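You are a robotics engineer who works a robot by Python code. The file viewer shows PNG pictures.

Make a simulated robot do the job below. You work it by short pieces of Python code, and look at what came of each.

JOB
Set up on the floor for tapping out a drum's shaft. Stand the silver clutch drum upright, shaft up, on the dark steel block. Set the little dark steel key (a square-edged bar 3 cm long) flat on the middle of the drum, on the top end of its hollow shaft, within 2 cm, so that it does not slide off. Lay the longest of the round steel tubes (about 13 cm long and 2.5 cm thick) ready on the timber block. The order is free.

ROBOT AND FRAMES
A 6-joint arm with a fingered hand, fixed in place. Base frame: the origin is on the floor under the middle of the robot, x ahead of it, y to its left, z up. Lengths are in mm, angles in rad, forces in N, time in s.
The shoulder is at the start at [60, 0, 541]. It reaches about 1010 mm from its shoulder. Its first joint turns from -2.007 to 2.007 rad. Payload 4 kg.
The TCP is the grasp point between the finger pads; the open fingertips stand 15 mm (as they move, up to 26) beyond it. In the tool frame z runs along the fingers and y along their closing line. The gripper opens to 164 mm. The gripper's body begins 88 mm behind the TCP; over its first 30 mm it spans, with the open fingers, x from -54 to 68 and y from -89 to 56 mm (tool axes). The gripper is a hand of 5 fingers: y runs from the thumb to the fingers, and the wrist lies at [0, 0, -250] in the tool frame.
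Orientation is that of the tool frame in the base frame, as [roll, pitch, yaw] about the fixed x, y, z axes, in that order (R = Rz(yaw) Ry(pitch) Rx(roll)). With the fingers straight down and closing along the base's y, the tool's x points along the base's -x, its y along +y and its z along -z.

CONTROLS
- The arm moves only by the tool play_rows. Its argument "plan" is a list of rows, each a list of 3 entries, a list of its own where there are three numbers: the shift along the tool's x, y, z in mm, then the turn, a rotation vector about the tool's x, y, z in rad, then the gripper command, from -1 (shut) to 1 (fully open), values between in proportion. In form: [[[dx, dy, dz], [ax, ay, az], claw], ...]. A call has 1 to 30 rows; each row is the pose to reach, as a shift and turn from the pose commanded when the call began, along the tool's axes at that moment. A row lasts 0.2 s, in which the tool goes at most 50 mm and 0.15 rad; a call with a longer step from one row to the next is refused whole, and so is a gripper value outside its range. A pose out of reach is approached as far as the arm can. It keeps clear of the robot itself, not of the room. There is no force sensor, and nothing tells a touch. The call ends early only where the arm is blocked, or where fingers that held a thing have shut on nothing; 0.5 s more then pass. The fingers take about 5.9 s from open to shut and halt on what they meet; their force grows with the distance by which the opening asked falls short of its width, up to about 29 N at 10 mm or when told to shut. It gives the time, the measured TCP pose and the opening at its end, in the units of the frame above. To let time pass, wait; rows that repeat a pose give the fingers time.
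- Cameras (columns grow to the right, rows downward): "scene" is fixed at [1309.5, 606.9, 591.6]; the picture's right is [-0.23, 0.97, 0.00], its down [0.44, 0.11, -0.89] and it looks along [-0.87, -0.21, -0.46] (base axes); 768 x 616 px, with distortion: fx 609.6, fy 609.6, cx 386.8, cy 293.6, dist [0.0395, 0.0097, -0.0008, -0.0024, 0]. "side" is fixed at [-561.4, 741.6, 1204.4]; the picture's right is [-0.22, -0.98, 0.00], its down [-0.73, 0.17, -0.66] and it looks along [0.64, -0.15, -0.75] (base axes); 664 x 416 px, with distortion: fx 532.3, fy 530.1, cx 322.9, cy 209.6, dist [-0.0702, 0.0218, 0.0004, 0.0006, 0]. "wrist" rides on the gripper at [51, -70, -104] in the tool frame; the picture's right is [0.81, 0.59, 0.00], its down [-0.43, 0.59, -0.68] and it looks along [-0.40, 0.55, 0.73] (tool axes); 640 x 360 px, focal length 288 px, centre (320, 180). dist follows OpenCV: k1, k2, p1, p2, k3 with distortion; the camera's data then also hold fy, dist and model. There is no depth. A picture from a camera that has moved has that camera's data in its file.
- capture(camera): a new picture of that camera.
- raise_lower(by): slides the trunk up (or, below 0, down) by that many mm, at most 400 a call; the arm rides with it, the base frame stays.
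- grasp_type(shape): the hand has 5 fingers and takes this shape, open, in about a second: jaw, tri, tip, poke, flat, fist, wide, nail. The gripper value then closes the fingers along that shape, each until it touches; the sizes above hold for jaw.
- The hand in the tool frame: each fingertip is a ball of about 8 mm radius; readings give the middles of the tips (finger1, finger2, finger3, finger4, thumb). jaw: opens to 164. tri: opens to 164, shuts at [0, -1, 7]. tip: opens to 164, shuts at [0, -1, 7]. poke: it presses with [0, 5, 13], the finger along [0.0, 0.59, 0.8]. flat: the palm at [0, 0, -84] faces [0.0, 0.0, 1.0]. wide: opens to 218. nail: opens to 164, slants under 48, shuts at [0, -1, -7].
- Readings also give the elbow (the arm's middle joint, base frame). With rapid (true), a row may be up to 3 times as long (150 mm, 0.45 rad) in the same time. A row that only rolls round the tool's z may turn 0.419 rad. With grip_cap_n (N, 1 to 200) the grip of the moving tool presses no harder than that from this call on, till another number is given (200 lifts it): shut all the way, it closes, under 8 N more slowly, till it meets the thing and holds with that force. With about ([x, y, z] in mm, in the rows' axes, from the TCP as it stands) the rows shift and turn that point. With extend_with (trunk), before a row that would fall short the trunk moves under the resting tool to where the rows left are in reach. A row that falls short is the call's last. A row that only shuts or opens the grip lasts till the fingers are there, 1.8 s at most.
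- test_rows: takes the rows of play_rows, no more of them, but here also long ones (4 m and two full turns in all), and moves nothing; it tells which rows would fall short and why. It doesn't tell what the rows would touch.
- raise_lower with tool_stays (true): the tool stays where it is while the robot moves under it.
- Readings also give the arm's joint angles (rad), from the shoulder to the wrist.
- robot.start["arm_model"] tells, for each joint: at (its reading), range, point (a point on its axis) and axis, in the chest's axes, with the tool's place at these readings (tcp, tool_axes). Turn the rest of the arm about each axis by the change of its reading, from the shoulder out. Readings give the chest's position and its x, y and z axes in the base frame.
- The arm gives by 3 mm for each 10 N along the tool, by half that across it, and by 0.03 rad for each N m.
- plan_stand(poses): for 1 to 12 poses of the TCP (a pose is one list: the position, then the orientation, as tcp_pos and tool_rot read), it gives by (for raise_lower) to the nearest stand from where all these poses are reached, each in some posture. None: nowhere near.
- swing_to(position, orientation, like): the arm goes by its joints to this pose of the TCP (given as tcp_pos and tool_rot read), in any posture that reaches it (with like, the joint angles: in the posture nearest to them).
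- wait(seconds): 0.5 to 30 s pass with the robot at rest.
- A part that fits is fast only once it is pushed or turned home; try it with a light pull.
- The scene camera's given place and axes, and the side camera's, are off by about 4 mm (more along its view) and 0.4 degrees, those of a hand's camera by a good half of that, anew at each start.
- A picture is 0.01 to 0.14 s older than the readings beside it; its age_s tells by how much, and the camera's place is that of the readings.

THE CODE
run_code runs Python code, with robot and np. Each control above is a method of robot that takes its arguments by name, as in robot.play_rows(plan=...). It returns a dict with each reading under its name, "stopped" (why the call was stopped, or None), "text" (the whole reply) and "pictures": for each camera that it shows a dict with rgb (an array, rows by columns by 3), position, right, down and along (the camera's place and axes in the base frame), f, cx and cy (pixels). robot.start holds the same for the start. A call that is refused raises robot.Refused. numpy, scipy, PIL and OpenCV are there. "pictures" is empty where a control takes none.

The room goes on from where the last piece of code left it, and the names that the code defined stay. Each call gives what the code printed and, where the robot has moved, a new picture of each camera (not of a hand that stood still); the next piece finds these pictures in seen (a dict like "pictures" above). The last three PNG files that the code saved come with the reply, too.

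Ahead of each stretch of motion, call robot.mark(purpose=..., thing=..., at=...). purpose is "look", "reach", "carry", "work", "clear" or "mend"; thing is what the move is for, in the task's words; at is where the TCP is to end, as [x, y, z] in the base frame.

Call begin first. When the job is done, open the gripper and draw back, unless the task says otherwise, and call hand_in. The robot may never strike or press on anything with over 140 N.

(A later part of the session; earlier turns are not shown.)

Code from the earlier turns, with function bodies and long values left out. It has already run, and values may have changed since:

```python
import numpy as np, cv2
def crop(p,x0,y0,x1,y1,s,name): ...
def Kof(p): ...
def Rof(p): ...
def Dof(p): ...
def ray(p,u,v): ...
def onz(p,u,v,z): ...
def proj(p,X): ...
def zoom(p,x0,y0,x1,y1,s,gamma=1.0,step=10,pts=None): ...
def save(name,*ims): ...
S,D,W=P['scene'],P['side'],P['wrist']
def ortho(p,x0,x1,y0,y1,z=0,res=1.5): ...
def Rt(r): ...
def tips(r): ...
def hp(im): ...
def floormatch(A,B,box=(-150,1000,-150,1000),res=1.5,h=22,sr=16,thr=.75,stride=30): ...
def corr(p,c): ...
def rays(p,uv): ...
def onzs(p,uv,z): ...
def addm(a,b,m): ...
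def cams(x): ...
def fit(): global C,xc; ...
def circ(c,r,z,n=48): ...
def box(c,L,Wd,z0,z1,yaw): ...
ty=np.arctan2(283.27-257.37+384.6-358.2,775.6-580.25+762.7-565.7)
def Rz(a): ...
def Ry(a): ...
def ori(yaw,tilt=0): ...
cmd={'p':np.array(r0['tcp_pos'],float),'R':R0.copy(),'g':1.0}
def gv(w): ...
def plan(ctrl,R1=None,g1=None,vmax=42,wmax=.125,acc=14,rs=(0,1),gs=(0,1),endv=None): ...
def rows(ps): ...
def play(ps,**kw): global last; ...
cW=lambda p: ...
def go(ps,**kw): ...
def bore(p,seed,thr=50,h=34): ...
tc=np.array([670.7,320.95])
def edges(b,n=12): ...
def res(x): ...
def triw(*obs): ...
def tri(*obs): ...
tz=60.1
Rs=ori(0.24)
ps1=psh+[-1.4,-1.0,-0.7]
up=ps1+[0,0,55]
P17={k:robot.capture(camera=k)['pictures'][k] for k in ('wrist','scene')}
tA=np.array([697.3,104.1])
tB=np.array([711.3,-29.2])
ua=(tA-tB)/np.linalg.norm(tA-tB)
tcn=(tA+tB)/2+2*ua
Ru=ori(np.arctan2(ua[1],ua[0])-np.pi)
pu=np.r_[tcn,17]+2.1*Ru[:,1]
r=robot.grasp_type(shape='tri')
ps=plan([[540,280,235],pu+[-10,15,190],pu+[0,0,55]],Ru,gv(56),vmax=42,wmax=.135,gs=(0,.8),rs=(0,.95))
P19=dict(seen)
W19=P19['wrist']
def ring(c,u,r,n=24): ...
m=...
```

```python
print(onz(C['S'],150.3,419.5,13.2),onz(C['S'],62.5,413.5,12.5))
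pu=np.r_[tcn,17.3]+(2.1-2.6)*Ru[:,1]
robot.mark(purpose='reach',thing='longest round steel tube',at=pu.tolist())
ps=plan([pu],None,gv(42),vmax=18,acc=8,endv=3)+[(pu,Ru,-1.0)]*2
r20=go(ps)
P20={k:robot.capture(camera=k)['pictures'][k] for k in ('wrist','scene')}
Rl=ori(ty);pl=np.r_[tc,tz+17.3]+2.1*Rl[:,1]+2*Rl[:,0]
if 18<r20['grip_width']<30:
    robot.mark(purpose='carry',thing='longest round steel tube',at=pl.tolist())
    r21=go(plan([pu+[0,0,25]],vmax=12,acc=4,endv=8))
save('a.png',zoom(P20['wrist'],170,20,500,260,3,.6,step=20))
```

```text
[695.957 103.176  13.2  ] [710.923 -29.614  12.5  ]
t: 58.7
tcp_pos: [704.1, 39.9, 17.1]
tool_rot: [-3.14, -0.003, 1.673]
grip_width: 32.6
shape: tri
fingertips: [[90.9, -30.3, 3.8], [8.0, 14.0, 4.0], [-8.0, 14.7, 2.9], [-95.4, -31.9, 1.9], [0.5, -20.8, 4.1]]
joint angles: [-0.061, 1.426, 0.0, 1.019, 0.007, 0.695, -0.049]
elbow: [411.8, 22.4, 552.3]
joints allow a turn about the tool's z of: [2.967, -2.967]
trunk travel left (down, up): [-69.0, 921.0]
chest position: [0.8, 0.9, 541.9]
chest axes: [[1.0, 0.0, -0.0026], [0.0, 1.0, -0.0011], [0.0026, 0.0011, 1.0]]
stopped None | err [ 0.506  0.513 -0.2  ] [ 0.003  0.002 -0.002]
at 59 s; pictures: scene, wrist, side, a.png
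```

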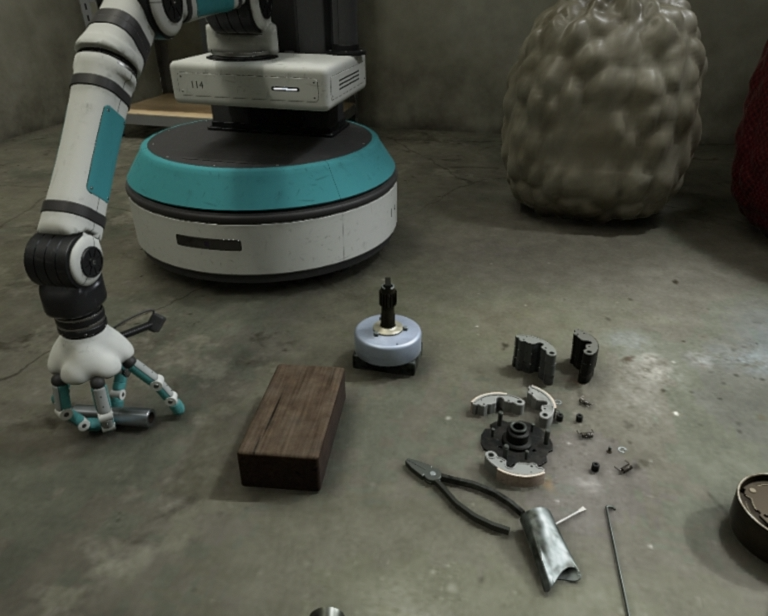

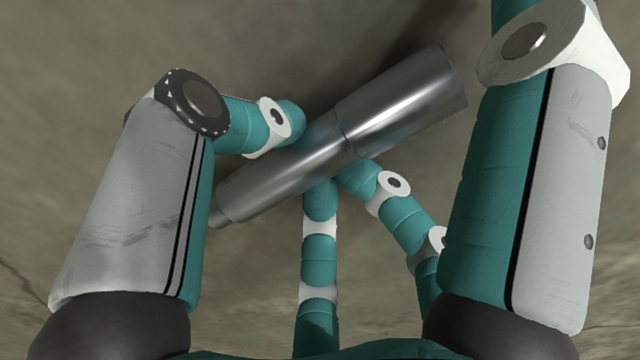

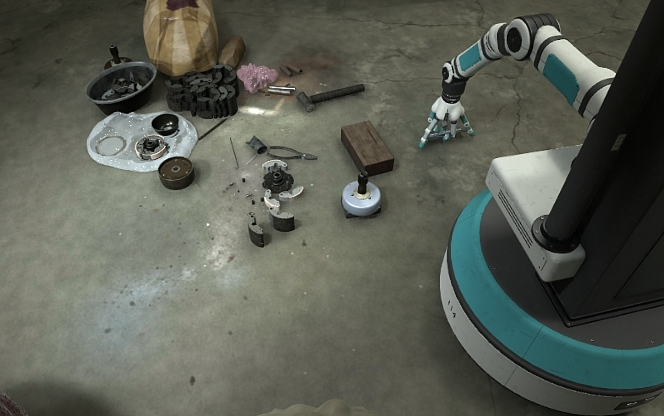

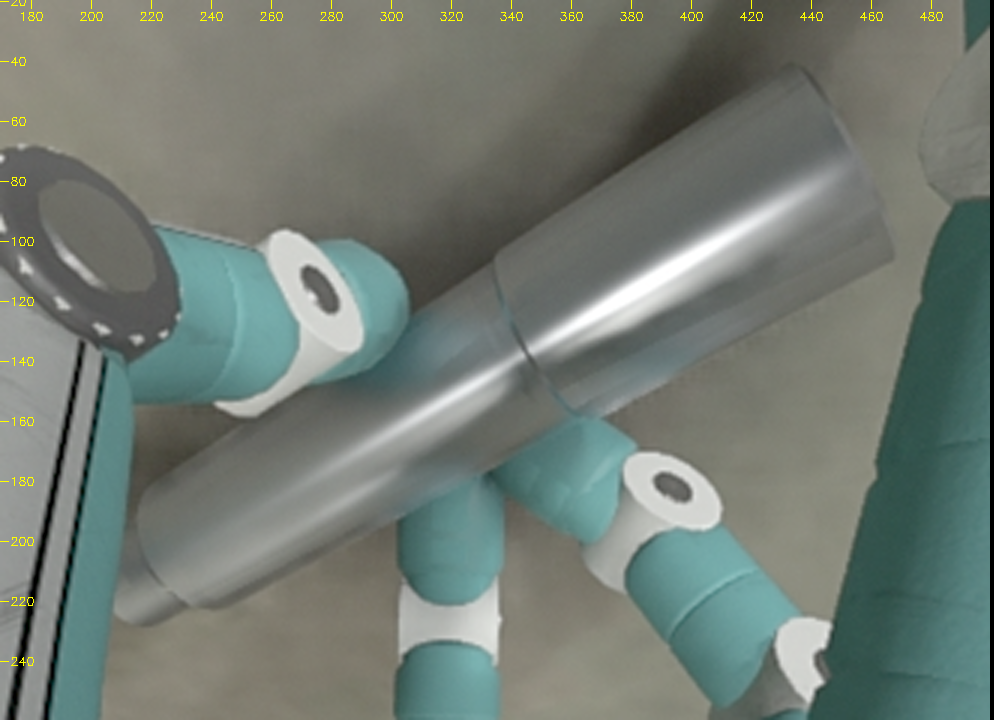

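```python
W20=P20['wrist'];print(tips(r20))
def tubem(c,z,u=ua):
    return np.vstack([ring(np.r_[c+65*u,z],u,13.2),ring(np.r_[c+20*u,z],u,13.2),ring(np.r_[c-56*u,z],u,12.3),ring(np.r_[c-69*u,z],u,9.5)])
c0=tcn-2.2*Ru[:2,1]
save('a.png',zoom(S,50,385,195,445,8,.6,pts=proj(C['S'],tubem(c0,13.2))))
save('b.png',zoom(P20['scene'],50,385,195,445,8,.6,pts=proj(C['S'],np.vstack([tubem(c0,13.2),tips(r20)]))))
save('c.png',zoom(W20,190,30,490,240,4,.6,step=20,pts=proj(cW(W20),np.vstack([tubem(c0,13.2),tips(r20)]))))
```

```text
[[664.677 127.244  13.621]
 [717.203  49.298  13.102]
 [719.534  33.45   14.153]
 [682.096 -58.251  14.965]
 [683.35   38.287  13.035]]
at 59 s; pictures: a.png, b.png, c.png
```

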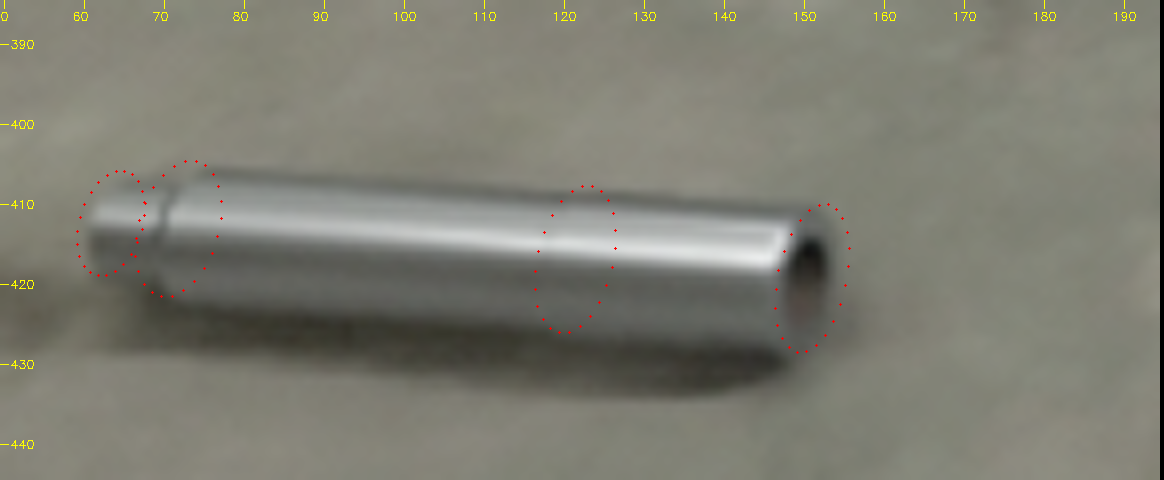

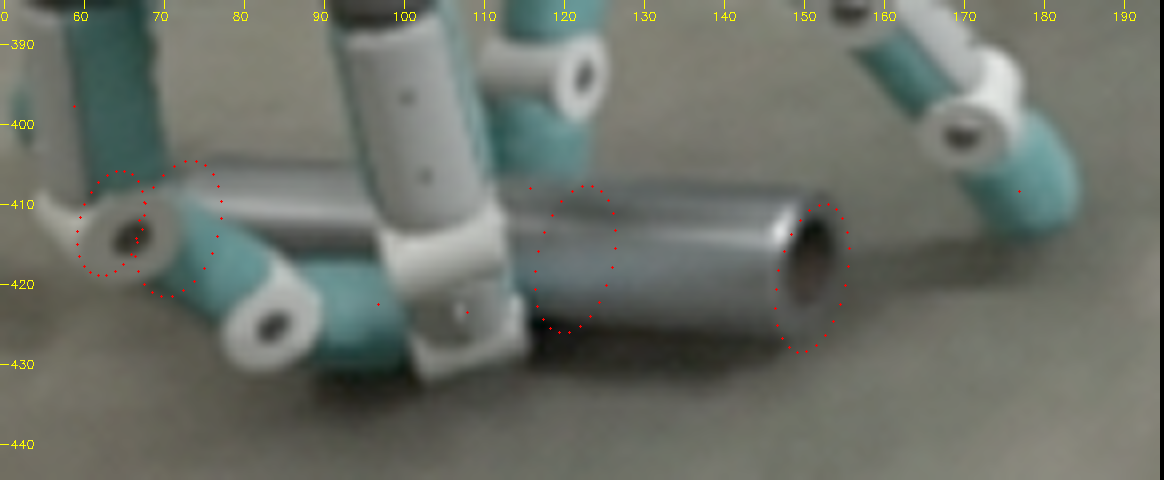

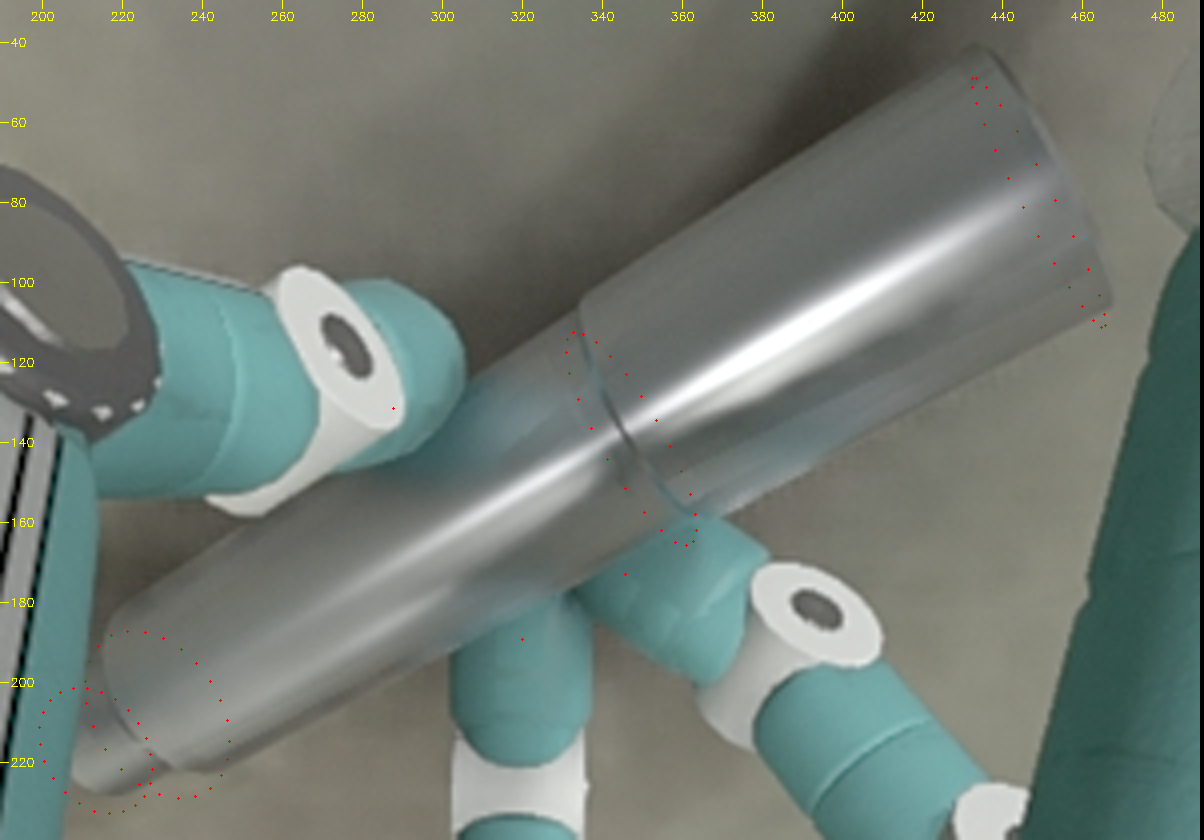

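```python
pl=np.r_[tc,tz+17.3]+3.2*Rl[:,1]+2*Rl[:,0]
robot.mark(purpose='carry',thing='longest round steel tube',at=pl.tolist())
r21=go(plan([pu+[0,0,30]],vmax=12,acc=4,endv=8))
```

```text
t: 60.9
tcp_pos: [702.0, 39.2, 47.1]
tool_rot: [-3.14, -0.003, 1.673]
grip_width: 32.5
shape: tri
fingertips: [[89.2, -29.1, 5.0], [9.5, 14.7, 3.9], [-10.0, 14.7, 3.2], [-95.4, -31.9, 1.9], [0.5, -20.8, 4.1]]
joint angles: [-0.059, 1.344, 0.0, 1.098, 0.007, 0.696, -0.049]
elbow: [410.2, 20.9, 582.6]
joints allow a turn about the tool's z of: [2.967, -2.967]
trunk travel left (down, up): [-69.0, 921.0]
chest position: [0.8, 0.9, 541.9]
chest axes: [[1.0, 0.0, -0.0026], [0.0, 1.0, -0.001], [0.0026, 0.001, 1.0]]
stopped None | err [-1.594 -0.187 -0.2  ] [ 0.003  0.002 -0.002]
at 61 s; pictures: scene, wrist, side
```

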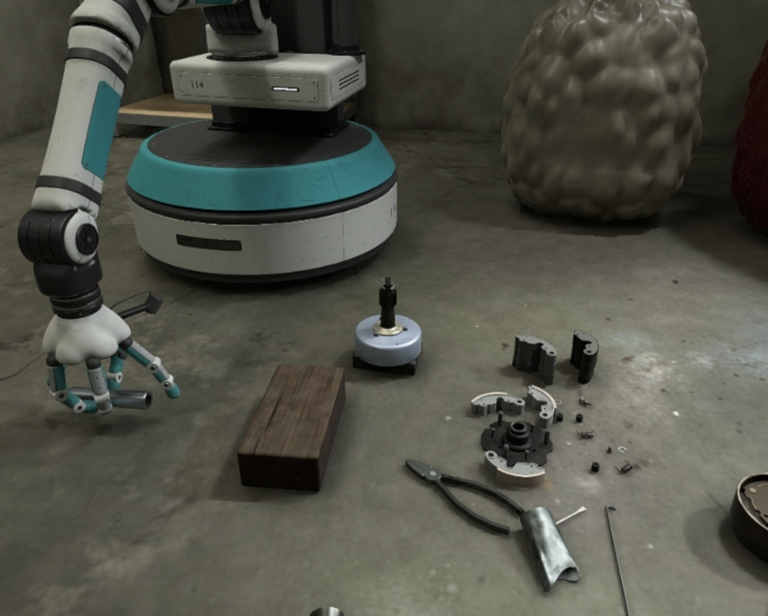

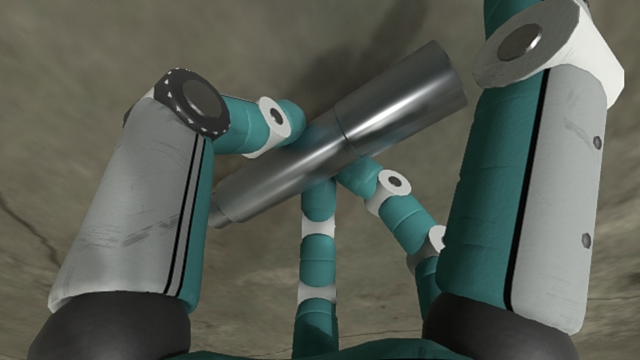

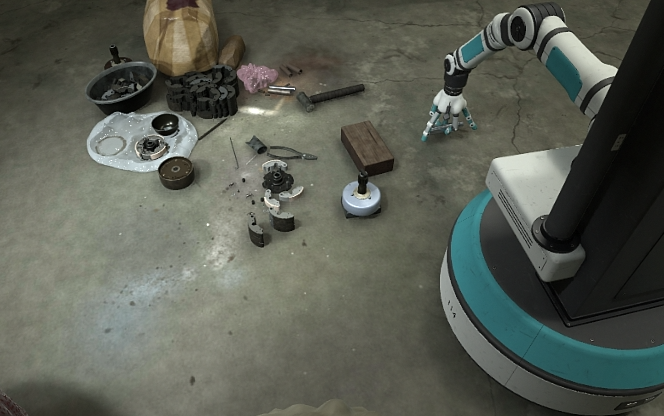

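```python
P21=dict(seen)
ps=plan([pu+[0,15,135],pl+[5,-60,75],pl+[0,0,10]],Rl,vmax=24,wmax=.115,acc=5,endv=3)
print(len(ps));print(np.array([p for p,_,_ in ps])[::2])
r22=go(ps)
```

```text
23
[[703.585  39.88   50.336]
 [703.067  46.285  69.977]
 [700.046  71.81  100.269]
 [695.274 108.588 119.577]
 [690.917 141.446 128.123]
 [686.732 172.937 131.641]
 [682.505 204.987 131.44 ]
 [677.955 240.116 126.995]
 [673.289 277.604 116.456]
 [670.198 304.467 103.218]
 [668.715 319.094  92.142]
 [668.295 323.858  87.4  ]]
t: 66.2
tcp_pos: [668.3, 323.1, 85.3]
tool_rot: [-3.142, 0.002, -3.007]
grip_width: 32.1
shape: tri
fingertips: [[89.2, -29.1, 5.0], [9.7, 14.2, 4.9], [-10.5, 13.9, 4.1], [-96.7, -32.3, 1.7], [0.3, -21.9, 3.4]]
joint angles: [-0.489, 1.377, 0.0, 0.897, 0.0, 0.862, -1.215]
elbow: [373.2, 166.9, 572.1]
joints allow a turn about the tool's z of: [4.189, -1.745]
trunk travel left (down, up): [-69.0, 921.0]
chest position: [2.1, 0.8, 540.1]
chest axes: [[1.0, 0.0, -0.0024], [0.0, 1.0, -0.0023], [0.0024, 0.0023, 1.0]]
stopped None | err [ 0.005 -0.758 -2.1  ] [ 0.001 -0.002  0.002]
at 66 s; pictures: scene, wrist, side
```

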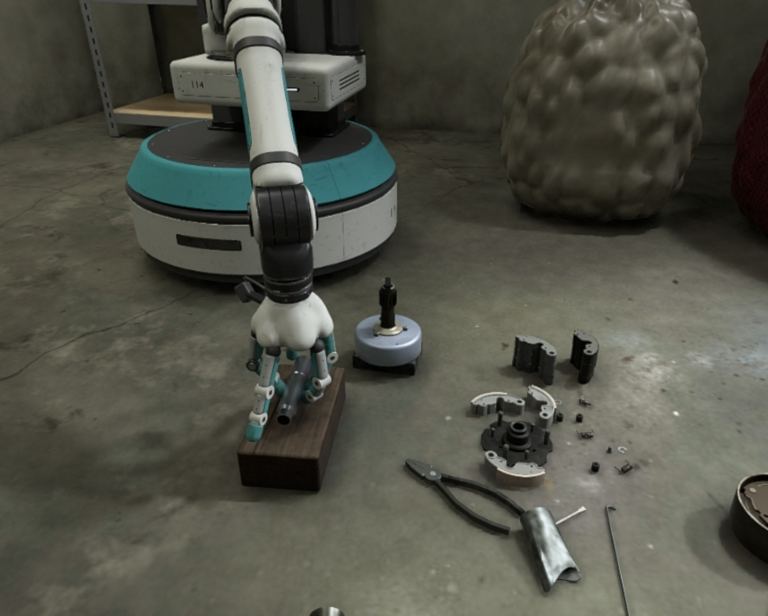

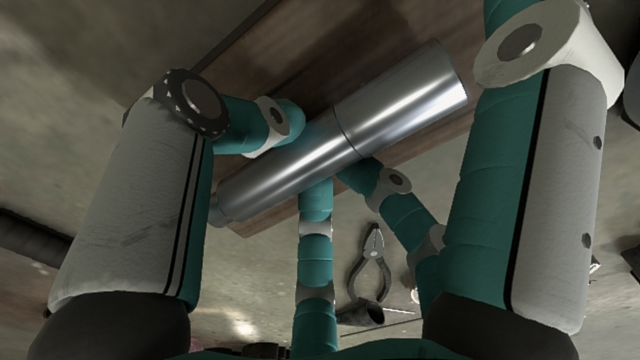

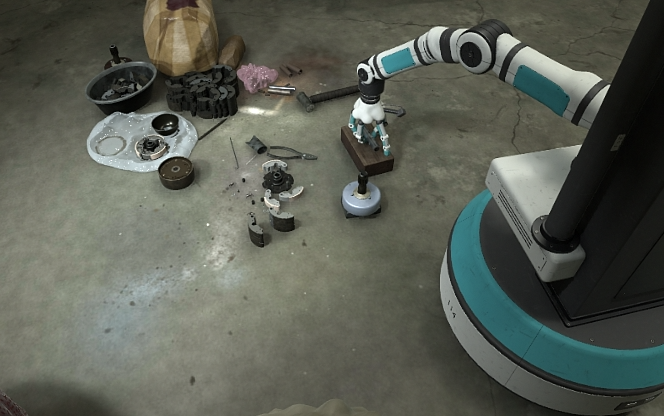

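```python
r23=go(plan([pl],vmax=5,acc=3,endv=1.5))
robot.mark(purpose='clear',thing='longest round steel tube',at=(pl+[0,-30,170]).tolist())
r24=play([(pl,Rl,gv(42))],grip_cap_n=4)
P24={k:robot.capture(camera=k)['pictures'][k] for k in ('wrist','scene')}
import time;time.sleep(1.0)
P25={k:robot.capture(camera=k)['pictures'][k] for k in ('wrist','scene')}
save('a.png',zoom(P24['wrist'],190,30,490,240,2.5,.6,step=20),zoom(P25['wrist'],190,30,490,240,2.5,.6,step=20))
save('b.png',zoom(P24['scene'],235,345,350,460,6,.6),zoom(P25['scene'],235,345,350,460,6,.6))
```

```text
t: 67.6
tcp_pos: [668.4, 324.1, 76.1]
tool_rot: [-3.142, 0.002, -3.007]
grip_width: 32.0
shape: tri
fingertips: [[89.2, -29.1, 5.0], [9.6, 13.3, 4.2], [-10.5, 13.9, 4.1], [-96.7, -32.3, 1.7], [0.3, -21.9, 3.4]]
joint angles: [-0.49, 1.405, 0.0, 0.871, 0.0, 0.862, -1.215]
elbow: [371.1, 168.8, 560.7]
joints allow a turn about the tool's z of: [4.189, -1.745]
trunk travel left (down, up): [-69.0, 921.0]
chest position: [2.1, 0.8, 540.1]
chest axes: [[1.0, 0.0, -0.0024], [0.0, 1.0, -0.0023], [0.0024, 0.0023, 1.0]]
stopped None | err [ 0.105  0.242 -1.3  ] [ 0.001 -0.002  0.002]
t: 69.1
tcp_pos: [668.5, 324.9, 77.6]
tool_rot: [-3.142, 0.002, -3.007]
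grip_width: 42.2
shape: tri
fingertips: [[100.1, -33.0, -0.2], [14.7, 19.1, 5.3], [-14.6, 20.6, 4.6], [-101.5, -33.4, -1.8], [0.5, -28.5, 4.9]]
joint angles: [-0.49, 1.405, 0.0, 0.869, 0.0, 0.862, -1.215]
elbow: [371.1, 168.8, 560.7]
joints allow a turn about the tool's z of: [4.189, -1.745]
trunk travel left (down, up): [-69.0, 921.0]
chest position: [1.9, 0.8, 540.1]
chest axes: [[1.0, 0.0, -0.0021], [0.0, 1.0, -0.0022], [0.0021, 0.0022, 1.0]]
stopped None | err [0.205 1.042 0.2  ] [ 0.001 -0.002  0.002]
at 69 s; pictures: scene, wrist, side, a.png, b.png
```

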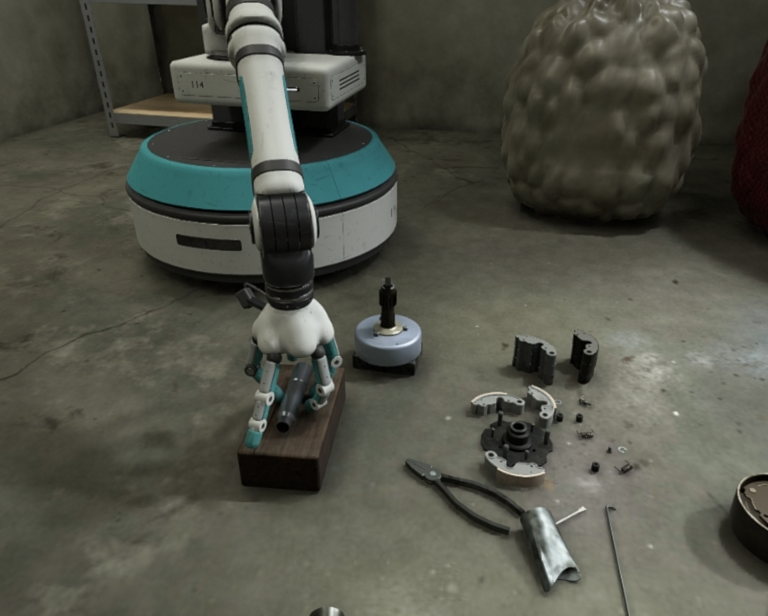

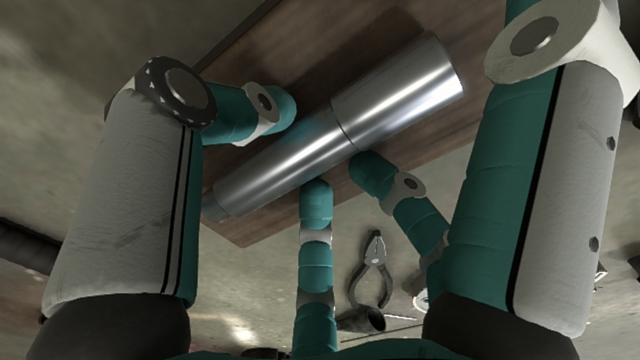

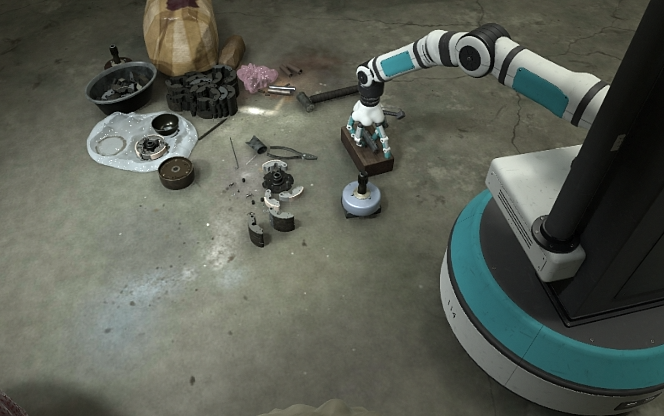

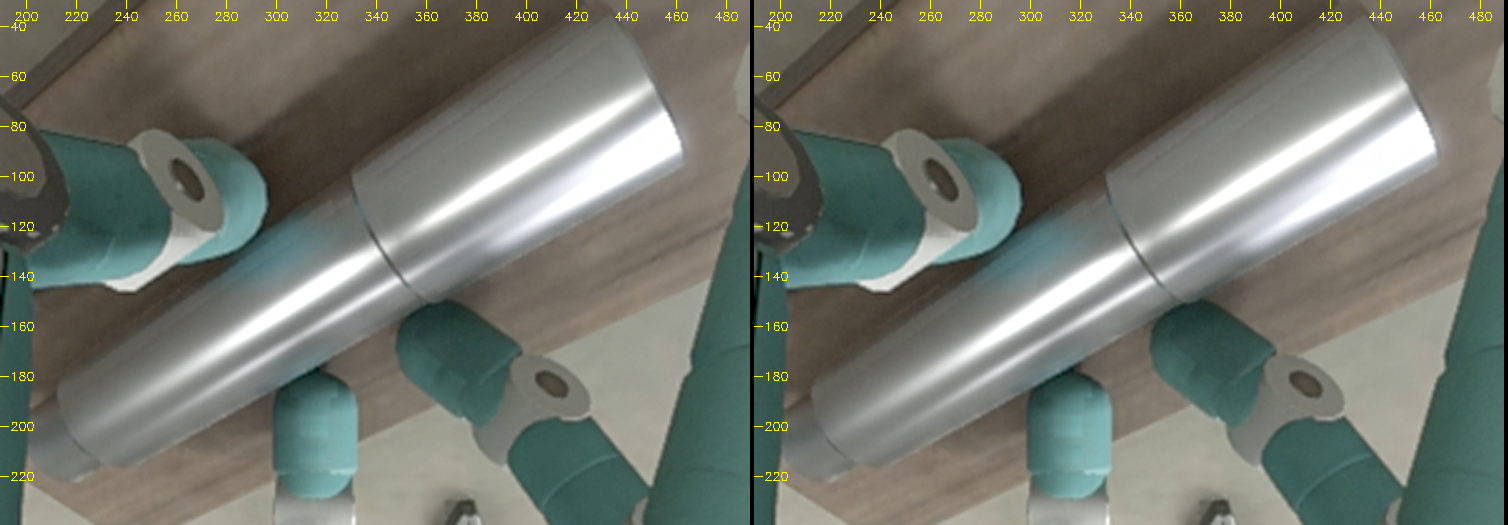

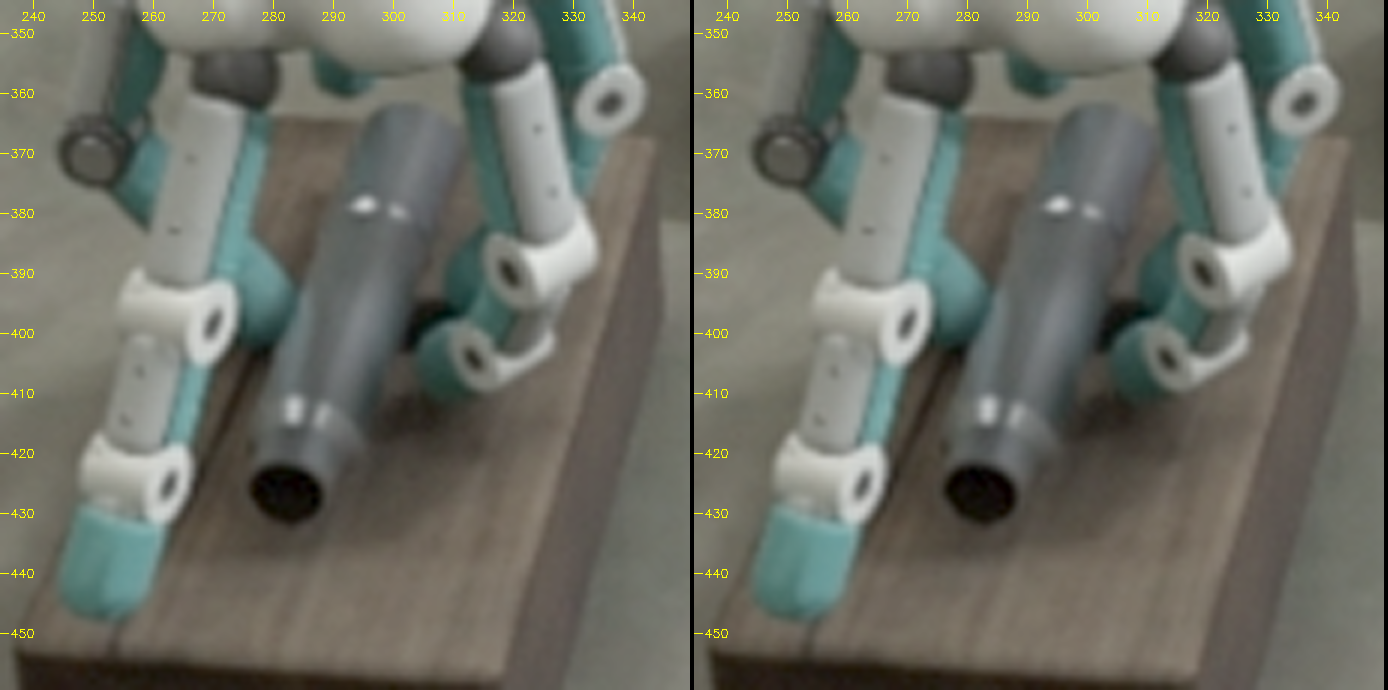

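```python
end=pl+[-10,-60,200]
robot.mark(purpose='clear',thing='longest round steel tube',at=end.tolist())
r26=go(plan([pl+[0,0,70],pl+[0,0,140],end],None,1.0,vmax=36,acc=5,endv=12,gs=(0,.7)),grip_cap_n=200)
```

```text
t: 71.8
tcp_pos: [658.2, 263.6, 276.2]
tool_rot: [3.141, -0.002, -3.007]
grip_width: 127.6
shape: tri
fingertips: [[109.0, -35.8, -7.9], [44.1, 60.3, 6.6], [-42.7, 60.0, 7.2], [-112.9, -35.8, -11.0], [0.2, -75.3, 7.1]]
joint angles: [-0.414, 0.901, 0.0, 1.283, 0.002, 0.958, -1.292]
elbow: [337.8, 121.2, 729.2]
joints allow a turn about the tool's z of: [4.189, -1.571]
trunk travel left (down, up): [-69.0, 921.0]
chest position: [1.9, 0.6, 540.1]
chest axes: [[1.0, 0.0, -0.002], [0.0, 1.0, -0.0019], [0.002, 0.0019, 1.0]]
stopped None | err [-0.095 -0.258 -1.2  ] [0.    0.002 0.002]
at 72 s; pictures: scene, wrist, side
```

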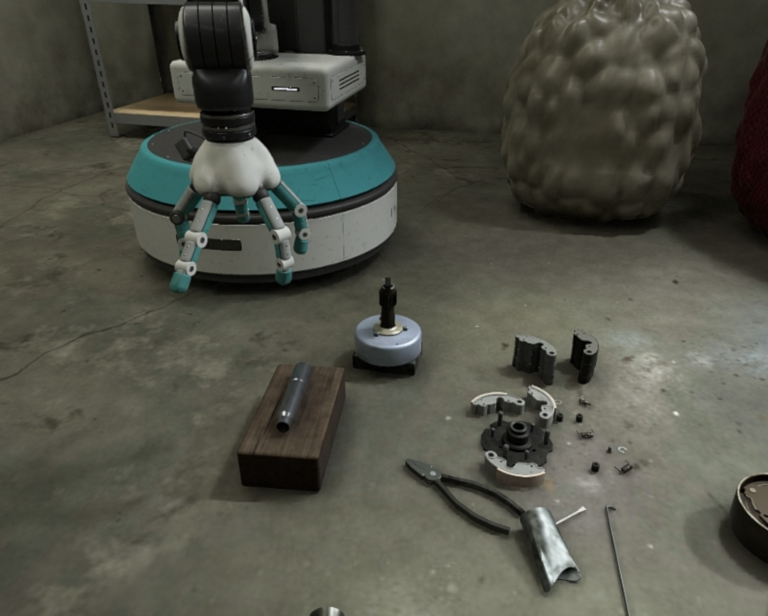

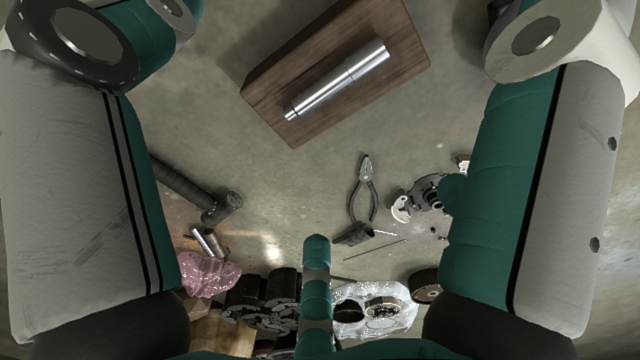

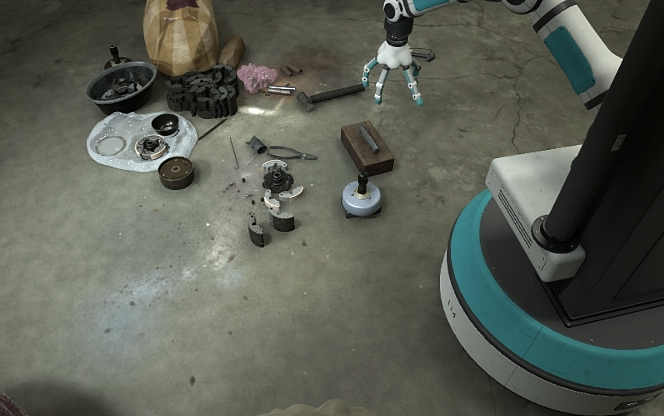

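```python
P26=dict(seen)
time.sleep(3)
F={k:robot.capture(camera=k)['pictures'][k] for k in ('wrist','scene','side')}
save('a.png',zoom(F['scene'],230,265,435,495,4,.6,step=20),zoom(F['side'],330,115,400,225,8,.55))
df=lambda a,b:np.dstack([np.clip(np.abs(a['rgb'].astype(int)-b['rgb']).max(2)*4,0,255).astype('u1')]*3)
save('b.png',df(F['scene'],S),df(F['side'],D))
save('c.png',df(F['scene'],P26['scene']),df(F['wrist'],P26['wrist']))
```

```text
at 72 s; pictures: a.png, b.png, c.png
```

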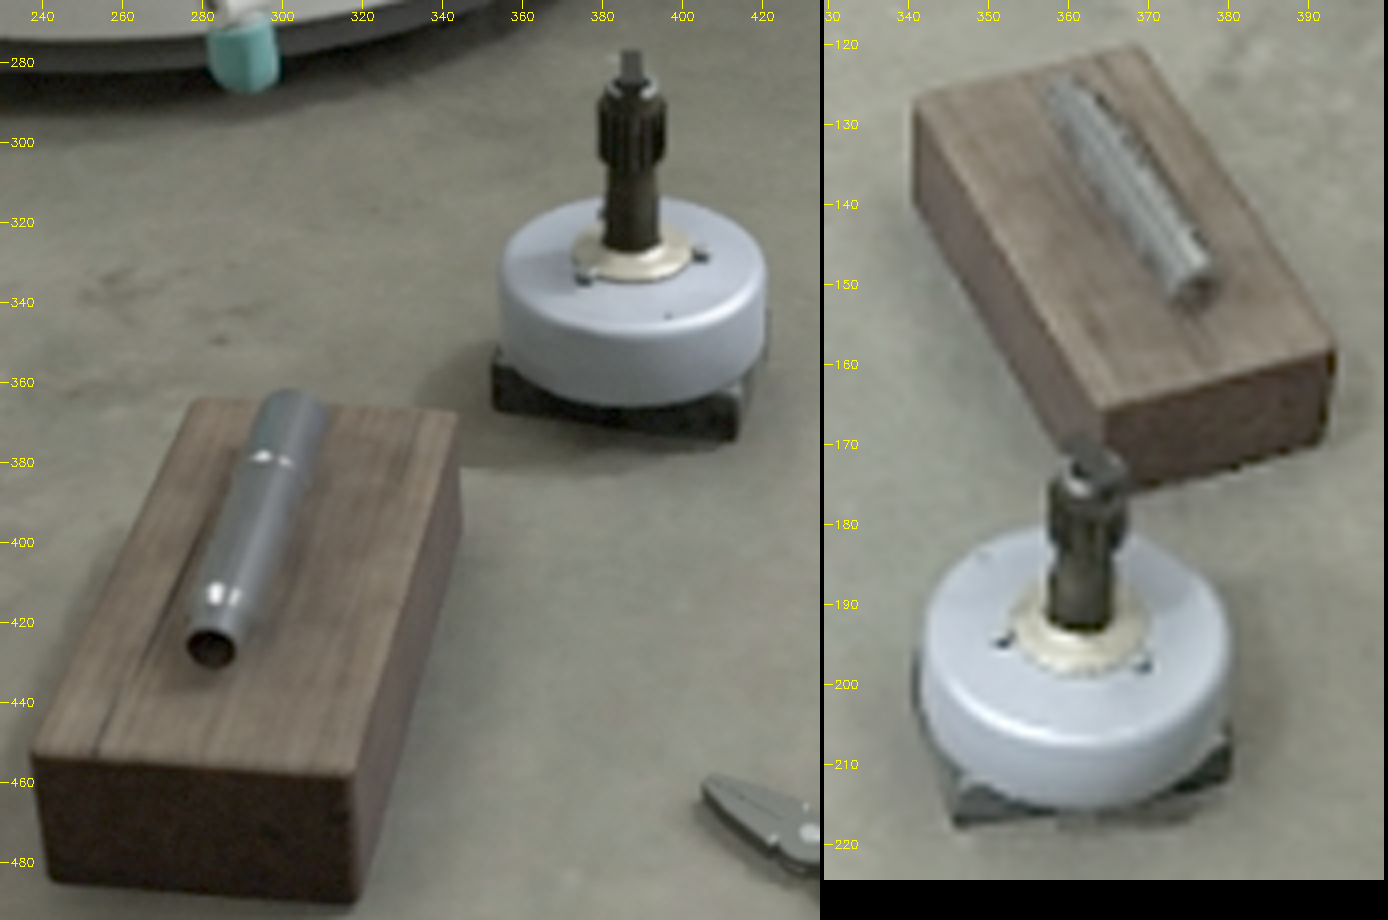

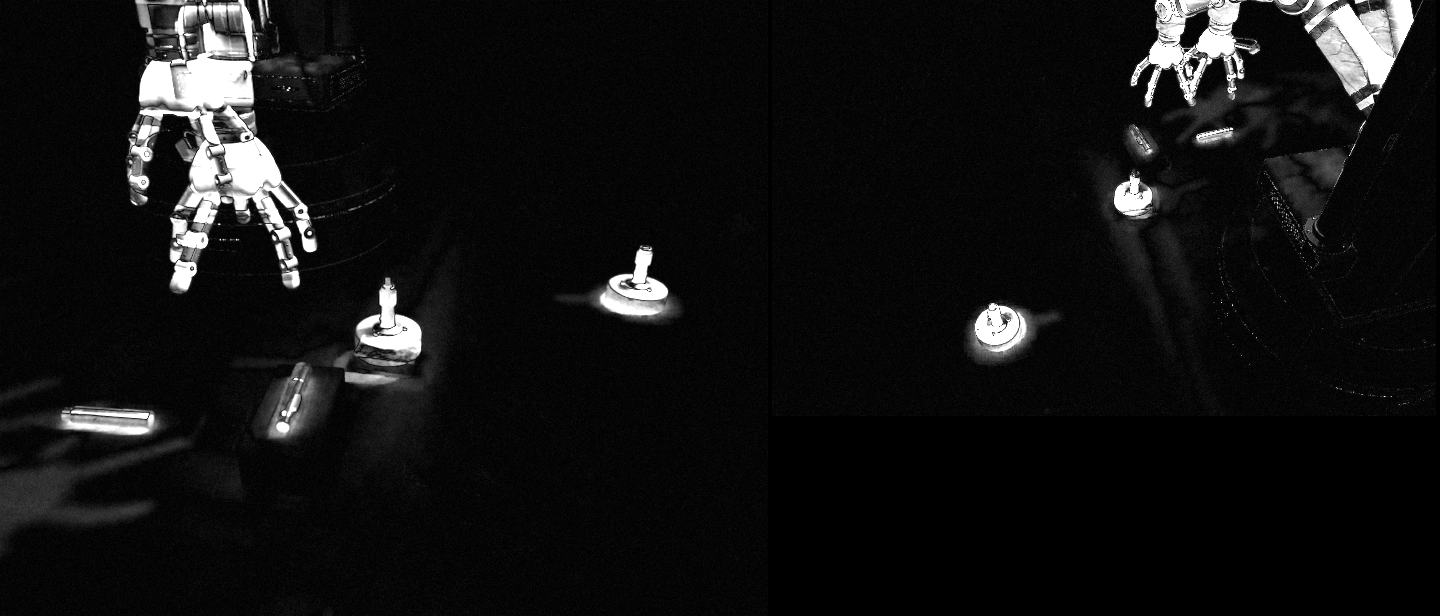

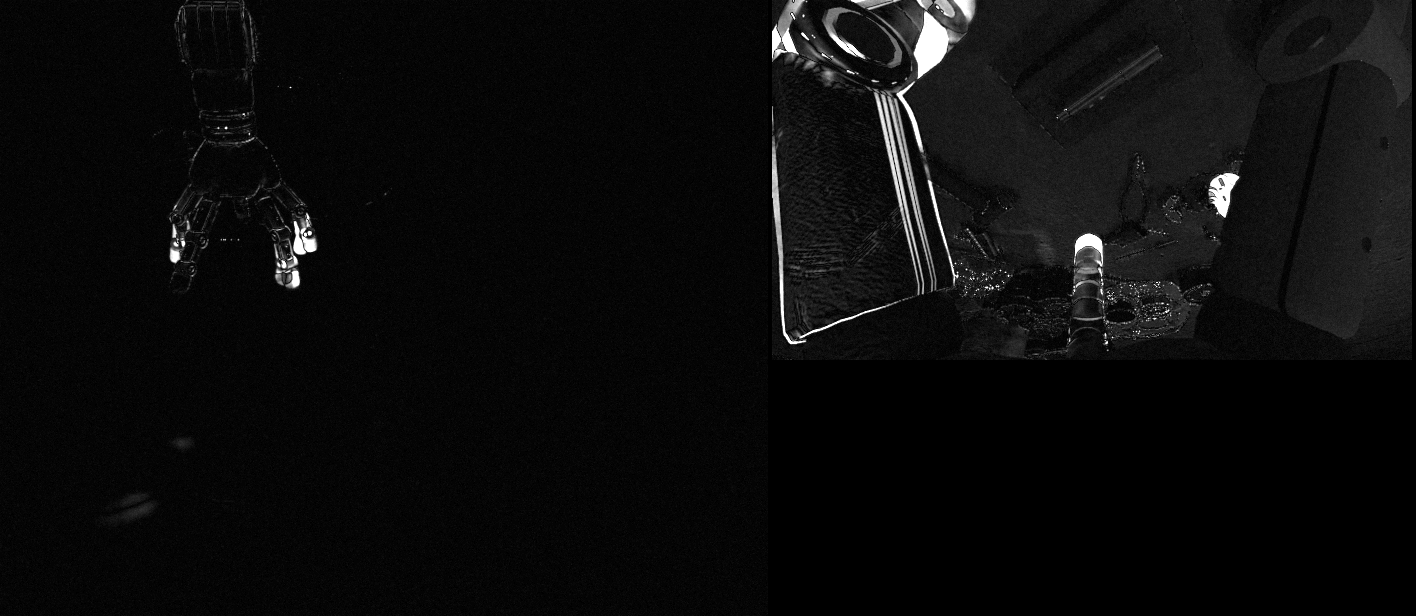

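Request:
hand_in()

```text
Handed in.
```

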